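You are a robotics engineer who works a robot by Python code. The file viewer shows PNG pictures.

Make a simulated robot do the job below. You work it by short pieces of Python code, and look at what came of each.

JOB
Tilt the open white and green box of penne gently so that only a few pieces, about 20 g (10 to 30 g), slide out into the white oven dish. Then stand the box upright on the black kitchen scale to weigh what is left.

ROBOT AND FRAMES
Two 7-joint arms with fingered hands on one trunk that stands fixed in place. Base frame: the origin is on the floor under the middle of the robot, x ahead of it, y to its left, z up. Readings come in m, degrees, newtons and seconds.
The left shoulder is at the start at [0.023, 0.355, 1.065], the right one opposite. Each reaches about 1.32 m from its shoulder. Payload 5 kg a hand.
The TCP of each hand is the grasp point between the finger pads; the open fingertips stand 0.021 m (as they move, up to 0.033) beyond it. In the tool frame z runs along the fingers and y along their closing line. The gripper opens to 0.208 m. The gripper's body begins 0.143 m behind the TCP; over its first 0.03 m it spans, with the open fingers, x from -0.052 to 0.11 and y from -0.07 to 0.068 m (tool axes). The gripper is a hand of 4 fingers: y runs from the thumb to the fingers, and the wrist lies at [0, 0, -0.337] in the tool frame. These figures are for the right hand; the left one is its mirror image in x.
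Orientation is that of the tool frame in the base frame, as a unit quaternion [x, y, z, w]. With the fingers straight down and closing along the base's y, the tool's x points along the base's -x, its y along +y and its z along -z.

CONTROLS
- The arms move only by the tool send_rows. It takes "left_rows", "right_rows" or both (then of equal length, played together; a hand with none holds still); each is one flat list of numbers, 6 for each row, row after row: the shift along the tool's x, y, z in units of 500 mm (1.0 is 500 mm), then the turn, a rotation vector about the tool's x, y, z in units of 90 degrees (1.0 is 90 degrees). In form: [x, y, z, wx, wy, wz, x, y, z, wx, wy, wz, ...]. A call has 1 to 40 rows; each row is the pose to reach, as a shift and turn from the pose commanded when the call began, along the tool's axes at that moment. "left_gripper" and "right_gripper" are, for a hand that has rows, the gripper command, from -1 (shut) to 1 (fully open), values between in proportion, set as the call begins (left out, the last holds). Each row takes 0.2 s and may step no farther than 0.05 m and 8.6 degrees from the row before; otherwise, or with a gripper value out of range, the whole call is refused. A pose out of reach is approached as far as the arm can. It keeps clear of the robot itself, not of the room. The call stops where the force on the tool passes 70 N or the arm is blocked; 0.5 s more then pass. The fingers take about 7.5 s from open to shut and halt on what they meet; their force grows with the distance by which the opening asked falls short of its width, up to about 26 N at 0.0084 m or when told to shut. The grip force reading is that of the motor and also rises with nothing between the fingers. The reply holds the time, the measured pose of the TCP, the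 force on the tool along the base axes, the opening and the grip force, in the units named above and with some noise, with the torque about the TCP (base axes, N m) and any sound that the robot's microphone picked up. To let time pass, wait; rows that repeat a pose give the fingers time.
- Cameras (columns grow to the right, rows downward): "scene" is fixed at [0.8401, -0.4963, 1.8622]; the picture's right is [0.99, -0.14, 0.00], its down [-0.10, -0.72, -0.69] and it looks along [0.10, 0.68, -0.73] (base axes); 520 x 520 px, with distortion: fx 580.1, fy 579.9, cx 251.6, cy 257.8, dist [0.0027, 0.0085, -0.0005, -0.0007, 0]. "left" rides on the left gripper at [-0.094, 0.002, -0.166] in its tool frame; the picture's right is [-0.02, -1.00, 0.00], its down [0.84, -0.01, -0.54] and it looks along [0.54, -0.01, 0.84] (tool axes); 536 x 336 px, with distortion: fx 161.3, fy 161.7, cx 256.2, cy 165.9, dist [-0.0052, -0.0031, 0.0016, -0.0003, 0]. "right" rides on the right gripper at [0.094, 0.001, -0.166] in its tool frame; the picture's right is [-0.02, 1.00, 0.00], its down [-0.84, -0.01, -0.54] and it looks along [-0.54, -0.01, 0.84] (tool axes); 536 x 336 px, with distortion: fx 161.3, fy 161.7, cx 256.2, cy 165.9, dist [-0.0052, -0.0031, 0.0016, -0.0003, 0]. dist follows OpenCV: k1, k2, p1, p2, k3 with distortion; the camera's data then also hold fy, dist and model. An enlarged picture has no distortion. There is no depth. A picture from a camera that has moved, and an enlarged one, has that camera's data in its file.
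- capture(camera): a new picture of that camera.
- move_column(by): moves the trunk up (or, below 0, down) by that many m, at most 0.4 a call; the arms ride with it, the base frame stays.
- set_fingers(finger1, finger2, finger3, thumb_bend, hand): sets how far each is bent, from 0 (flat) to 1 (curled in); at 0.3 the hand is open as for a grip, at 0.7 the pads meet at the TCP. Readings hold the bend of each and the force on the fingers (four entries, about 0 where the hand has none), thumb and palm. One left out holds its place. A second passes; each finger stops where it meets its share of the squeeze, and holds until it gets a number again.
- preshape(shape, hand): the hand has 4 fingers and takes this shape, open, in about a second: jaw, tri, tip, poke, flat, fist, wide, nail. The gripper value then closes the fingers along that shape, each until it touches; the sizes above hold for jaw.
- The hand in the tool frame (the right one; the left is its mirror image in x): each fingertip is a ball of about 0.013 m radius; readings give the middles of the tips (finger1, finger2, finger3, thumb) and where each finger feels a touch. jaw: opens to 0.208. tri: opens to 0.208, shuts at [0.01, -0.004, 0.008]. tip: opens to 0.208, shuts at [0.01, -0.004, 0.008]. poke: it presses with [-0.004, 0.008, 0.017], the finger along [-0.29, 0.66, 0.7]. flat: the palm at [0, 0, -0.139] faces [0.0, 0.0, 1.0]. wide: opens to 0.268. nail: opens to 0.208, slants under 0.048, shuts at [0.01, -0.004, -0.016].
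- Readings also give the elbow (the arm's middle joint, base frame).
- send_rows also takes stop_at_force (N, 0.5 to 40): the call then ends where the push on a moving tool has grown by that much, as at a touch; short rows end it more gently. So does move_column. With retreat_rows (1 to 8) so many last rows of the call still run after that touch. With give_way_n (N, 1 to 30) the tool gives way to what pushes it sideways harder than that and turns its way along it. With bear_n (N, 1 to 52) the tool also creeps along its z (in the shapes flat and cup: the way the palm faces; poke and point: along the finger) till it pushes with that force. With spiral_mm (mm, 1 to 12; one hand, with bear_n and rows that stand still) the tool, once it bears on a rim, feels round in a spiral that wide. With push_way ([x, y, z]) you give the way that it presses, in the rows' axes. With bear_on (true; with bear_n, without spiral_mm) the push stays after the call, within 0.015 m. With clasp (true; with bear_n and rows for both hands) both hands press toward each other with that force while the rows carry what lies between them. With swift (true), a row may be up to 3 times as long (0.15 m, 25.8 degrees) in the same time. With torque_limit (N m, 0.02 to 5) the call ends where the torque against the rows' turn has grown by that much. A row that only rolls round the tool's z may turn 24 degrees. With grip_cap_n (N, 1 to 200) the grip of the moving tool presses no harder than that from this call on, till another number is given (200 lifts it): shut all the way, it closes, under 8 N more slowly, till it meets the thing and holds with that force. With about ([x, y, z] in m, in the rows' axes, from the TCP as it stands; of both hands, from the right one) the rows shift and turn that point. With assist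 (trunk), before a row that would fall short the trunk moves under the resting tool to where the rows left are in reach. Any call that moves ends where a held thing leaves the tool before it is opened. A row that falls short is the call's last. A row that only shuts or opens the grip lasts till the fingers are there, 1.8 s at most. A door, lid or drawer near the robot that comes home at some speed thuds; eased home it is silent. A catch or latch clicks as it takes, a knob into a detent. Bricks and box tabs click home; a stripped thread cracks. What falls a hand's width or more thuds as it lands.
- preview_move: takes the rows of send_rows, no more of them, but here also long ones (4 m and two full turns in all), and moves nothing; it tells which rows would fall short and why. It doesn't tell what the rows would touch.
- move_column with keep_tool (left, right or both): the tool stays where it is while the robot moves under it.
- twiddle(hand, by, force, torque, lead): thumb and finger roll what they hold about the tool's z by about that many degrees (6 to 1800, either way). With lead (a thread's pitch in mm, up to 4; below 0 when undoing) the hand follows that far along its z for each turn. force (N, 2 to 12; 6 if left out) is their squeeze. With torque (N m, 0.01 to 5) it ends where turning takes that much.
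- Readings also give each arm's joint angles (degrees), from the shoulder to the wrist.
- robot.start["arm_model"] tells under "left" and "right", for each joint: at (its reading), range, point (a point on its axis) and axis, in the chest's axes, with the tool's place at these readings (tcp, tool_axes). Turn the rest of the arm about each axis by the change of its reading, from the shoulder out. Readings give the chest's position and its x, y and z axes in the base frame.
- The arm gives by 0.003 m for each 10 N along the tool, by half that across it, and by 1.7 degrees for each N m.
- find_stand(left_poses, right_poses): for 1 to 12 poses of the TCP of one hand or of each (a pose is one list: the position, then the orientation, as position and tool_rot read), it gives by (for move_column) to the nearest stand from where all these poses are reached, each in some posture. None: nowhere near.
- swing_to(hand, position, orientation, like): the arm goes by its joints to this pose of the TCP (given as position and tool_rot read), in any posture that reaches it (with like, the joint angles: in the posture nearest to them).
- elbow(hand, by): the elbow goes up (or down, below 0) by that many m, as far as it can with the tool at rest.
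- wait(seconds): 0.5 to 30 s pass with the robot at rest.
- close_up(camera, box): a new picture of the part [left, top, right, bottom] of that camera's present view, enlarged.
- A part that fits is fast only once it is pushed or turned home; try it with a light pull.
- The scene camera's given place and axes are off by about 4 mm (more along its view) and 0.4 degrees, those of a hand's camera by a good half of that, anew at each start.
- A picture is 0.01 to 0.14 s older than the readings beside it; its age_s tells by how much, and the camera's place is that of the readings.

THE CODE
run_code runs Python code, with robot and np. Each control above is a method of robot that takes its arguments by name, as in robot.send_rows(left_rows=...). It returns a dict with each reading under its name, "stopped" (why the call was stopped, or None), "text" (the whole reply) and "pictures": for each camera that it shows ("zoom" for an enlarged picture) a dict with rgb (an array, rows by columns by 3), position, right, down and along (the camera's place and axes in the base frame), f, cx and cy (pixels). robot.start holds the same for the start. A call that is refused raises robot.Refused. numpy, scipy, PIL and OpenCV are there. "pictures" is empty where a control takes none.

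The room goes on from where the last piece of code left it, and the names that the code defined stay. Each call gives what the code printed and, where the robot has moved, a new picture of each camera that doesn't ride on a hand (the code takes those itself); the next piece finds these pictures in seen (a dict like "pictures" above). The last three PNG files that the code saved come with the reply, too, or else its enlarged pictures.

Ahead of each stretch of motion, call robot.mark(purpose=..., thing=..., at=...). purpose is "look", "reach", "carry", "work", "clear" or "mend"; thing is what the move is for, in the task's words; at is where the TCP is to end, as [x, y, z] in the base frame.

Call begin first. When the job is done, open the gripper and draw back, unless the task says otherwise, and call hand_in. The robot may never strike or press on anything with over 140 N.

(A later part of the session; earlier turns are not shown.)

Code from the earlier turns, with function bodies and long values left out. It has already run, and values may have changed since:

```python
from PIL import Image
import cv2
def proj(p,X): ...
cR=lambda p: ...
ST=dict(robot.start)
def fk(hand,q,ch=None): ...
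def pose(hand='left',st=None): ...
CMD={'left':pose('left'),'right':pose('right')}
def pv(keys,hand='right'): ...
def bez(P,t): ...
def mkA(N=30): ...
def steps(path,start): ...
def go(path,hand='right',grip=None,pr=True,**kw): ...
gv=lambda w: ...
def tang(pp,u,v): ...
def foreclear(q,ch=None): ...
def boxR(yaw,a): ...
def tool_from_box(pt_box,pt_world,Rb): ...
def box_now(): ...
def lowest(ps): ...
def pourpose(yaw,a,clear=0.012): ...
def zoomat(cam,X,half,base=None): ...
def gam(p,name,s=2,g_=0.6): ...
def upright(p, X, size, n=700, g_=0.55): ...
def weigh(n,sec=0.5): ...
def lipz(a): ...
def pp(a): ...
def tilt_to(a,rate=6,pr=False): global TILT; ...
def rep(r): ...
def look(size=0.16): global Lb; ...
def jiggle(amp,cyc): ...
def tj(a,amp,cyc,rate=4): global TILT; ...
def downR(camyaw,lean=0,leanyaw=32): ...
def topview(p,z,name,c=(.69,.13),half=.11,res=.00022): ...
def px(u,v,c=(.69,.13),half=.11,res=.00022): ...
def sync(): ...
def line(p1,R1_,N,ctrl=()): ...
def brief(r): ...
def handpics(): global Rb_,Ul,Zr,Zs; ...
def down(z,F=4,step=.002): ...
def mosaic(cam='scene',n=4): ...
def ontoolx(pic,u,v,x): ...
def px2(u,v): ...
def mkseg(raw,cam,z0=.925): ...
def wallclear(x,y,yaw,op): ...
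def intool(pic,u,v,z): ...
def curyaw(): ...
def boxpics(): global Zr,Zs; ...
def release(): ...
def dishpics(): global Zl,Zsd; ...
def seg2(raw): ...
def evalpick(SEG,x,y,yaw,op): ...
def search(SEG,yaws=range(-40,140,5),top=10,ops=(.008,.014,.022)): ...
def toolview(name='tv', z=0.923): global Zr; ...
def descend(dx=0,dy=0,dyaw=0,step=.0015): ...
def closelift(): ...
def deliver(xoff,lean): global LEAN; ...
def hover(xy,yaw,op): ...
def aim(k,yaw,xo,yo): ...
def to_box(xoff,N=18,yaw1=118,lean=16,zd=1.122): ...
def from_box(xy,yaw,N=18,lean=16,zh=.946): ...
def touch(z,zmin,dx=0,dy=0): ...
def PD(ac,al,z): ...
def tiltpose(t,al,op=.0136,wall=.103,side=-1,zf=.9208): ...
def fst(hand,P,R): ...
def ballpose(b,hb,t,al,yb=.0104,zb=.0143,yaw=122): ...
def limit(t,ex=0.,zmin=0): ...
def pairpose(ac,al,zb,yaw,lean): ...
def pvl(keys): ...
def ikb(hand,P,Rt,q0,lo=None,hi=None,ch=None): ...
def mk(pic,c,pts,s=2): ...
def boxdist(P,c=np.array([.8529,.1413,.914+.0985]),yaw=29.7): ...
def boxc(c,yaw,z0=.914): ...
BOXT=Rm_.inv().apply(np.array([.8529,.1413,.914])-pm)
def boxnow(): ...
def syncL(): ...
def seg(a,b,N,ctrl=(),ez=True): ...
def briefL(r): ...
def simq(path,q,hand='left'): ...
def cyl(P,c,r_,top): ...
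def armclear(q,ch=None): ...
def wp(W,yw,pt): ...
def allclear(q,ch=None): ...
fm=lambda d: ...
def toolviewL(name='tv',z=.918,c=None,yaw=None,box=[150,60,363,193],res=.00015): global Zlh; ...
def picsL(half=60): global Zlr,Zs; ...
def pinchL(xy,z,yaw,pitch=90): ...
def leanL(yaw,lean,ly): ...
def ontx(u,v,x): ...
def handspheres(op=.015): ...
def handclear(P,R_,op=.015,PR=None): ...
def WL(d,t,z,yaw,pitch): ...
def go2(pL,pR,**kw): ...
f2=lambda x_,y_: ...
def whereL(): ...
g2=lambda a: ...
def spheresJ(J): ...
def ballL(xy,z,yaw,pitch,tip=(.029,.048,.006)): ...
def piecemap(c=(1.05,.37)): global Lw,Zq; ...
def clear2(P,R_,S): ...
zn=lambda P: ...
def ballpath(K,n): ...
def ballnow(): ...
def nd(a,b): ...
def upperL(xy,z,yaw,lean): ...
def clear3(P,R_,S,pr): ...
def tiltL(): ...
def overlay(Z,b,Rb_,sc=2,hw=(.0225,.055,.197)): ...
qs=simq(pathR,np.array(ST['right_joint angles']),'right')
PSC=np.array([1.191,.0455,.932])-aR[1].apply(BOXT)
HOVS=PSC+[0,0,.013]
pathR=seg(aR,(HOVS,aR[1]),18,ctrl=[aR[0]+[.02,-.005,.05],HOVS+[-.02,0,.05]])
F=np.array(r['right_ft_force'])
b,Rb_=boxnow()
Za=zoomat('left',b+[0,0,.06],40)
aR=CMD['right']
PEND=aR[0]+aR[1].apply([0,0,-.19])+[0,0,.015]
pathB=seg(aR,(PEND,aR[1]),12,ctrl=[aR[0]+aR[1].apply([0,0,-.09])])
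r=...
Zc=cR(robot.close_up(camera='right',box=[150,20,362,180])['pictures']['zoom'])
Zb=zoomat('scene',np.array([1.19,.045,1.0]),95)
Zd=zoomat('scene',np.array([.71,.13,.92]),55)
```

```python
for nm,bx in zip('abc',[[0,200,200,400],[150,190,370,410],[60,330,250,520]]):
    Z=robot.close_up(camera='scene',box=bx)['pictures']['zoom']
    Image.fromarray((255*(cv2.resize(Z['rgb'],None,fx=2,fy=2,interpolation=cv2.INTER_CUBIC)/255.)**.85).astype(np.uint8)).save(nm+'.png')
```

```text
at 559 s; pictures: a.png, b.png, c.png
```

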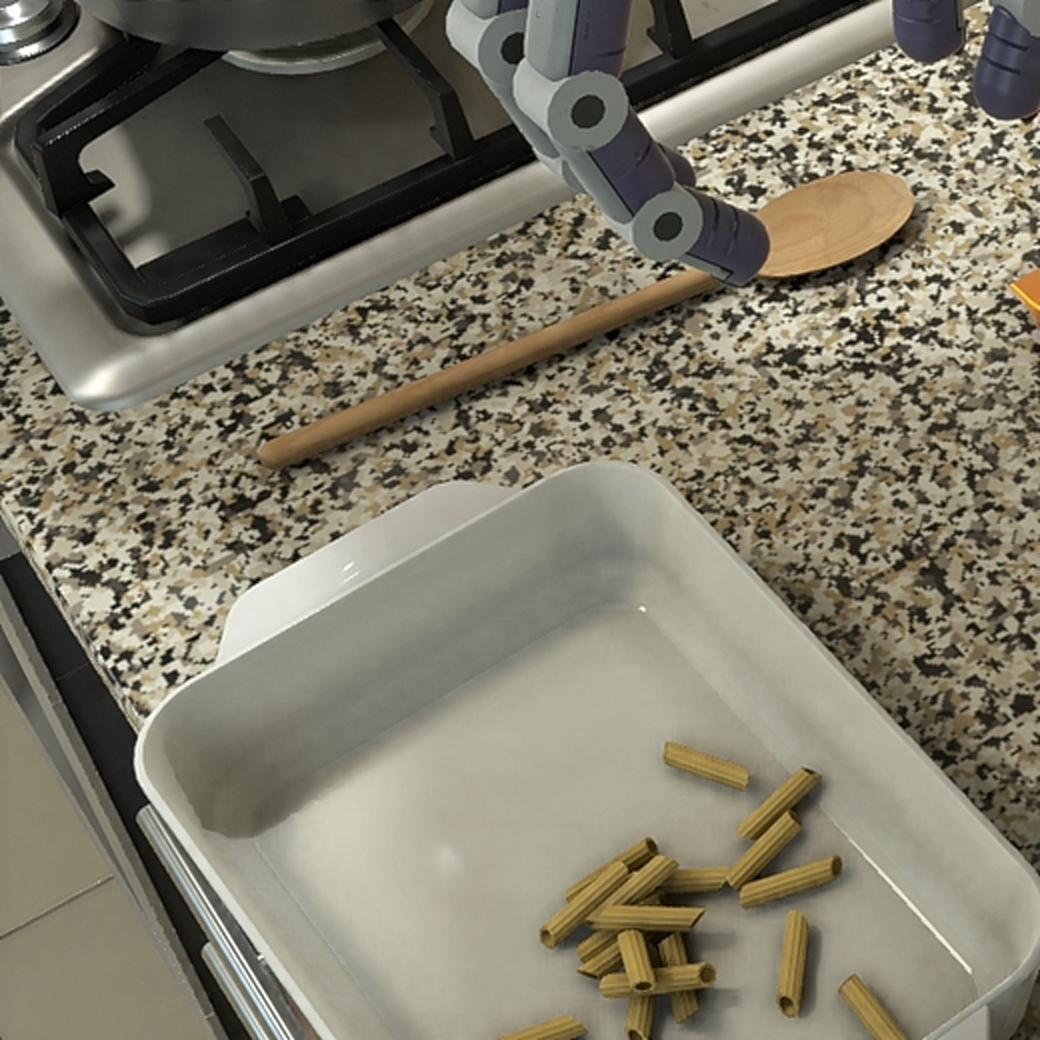

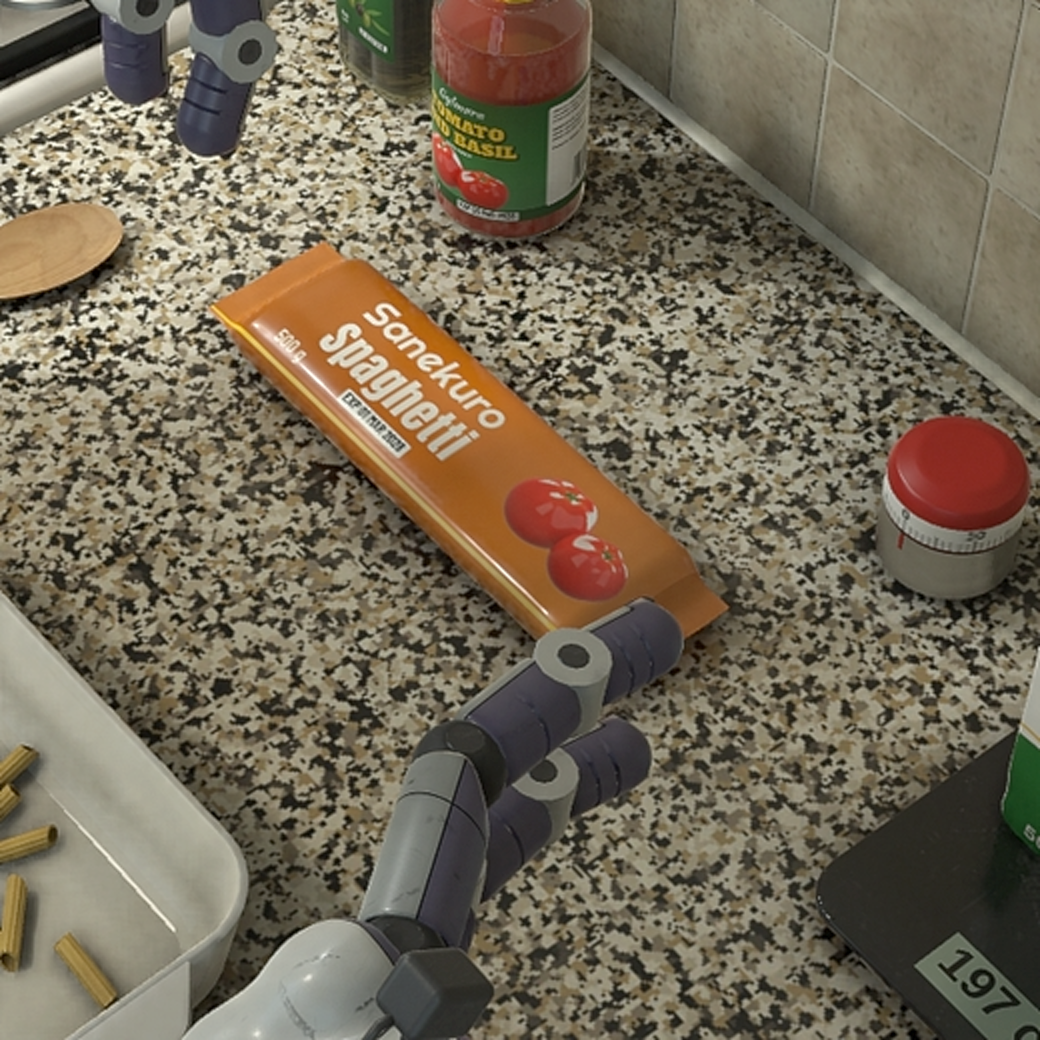

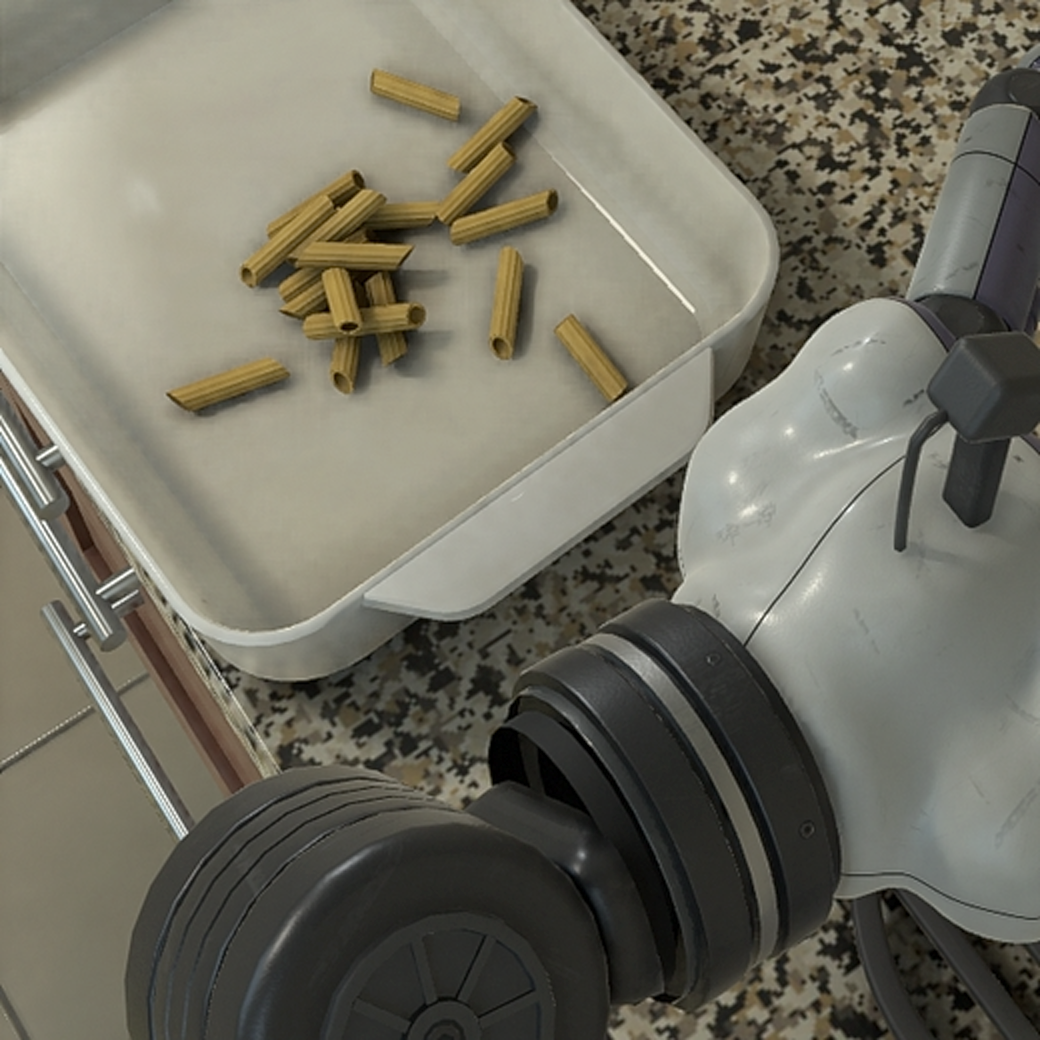

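```python
Sn=robot.capture(camera='scene')['pictures']['scene']
S_0=robot.start['pictures']['scene']
Image.fromarray(cv2.resize(np.hstack([S_0['rgb'],Sn['rgb']]),None,fx=1.7,fy=1.7,interpolation=cv2.INTER_CUBIC)).save('a.png')
Rc=robot.capture(camera='right')['pictures']['right'];Lc=robot.close_up(camera='left',box=[110,30,430,231])['pictures']['zoom']
Image.fromarray(cv2.resize(Rc['rgb'],None,fx=2,fy=2)).save('b.png');Image.fromarray(cv2.resize(Lc['rgb'],None,fx=2,fy=2)).save('c.png')
```

```text
at 559 s; pictures: a.png, b.png, c.png
```

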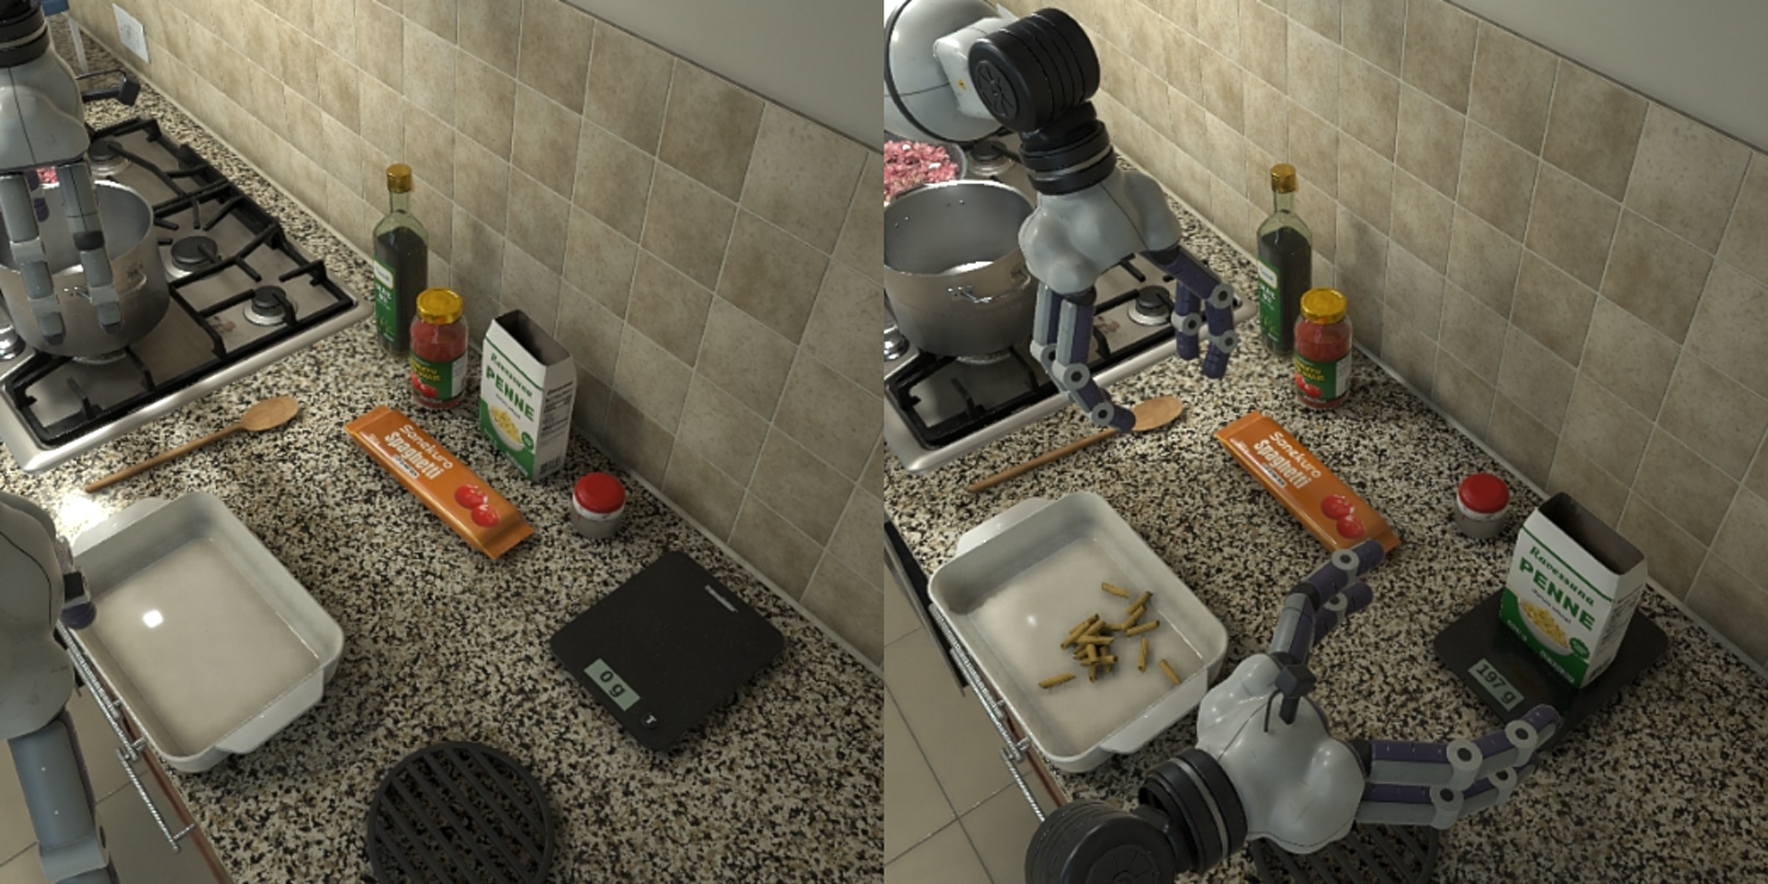

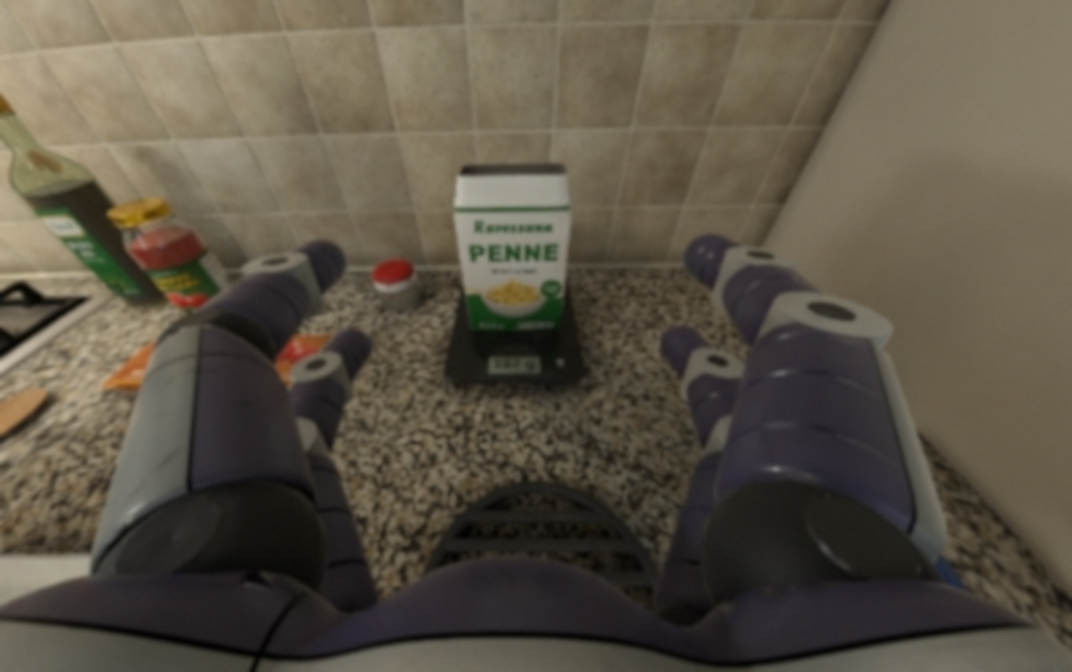

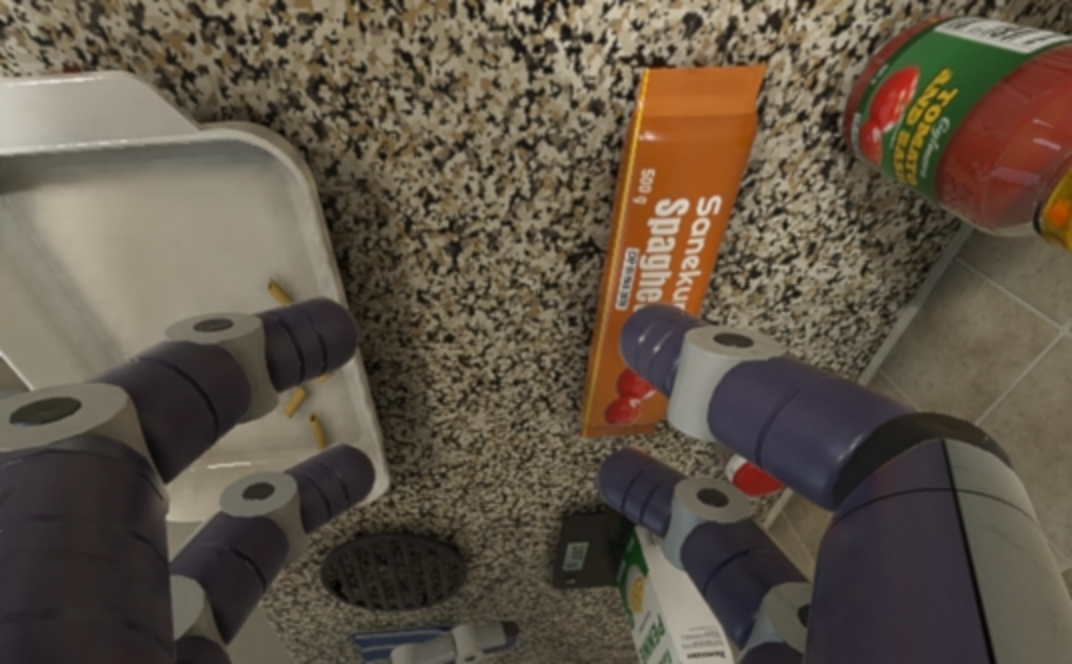

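Request:
hand_in()

```text
Handed in.
```

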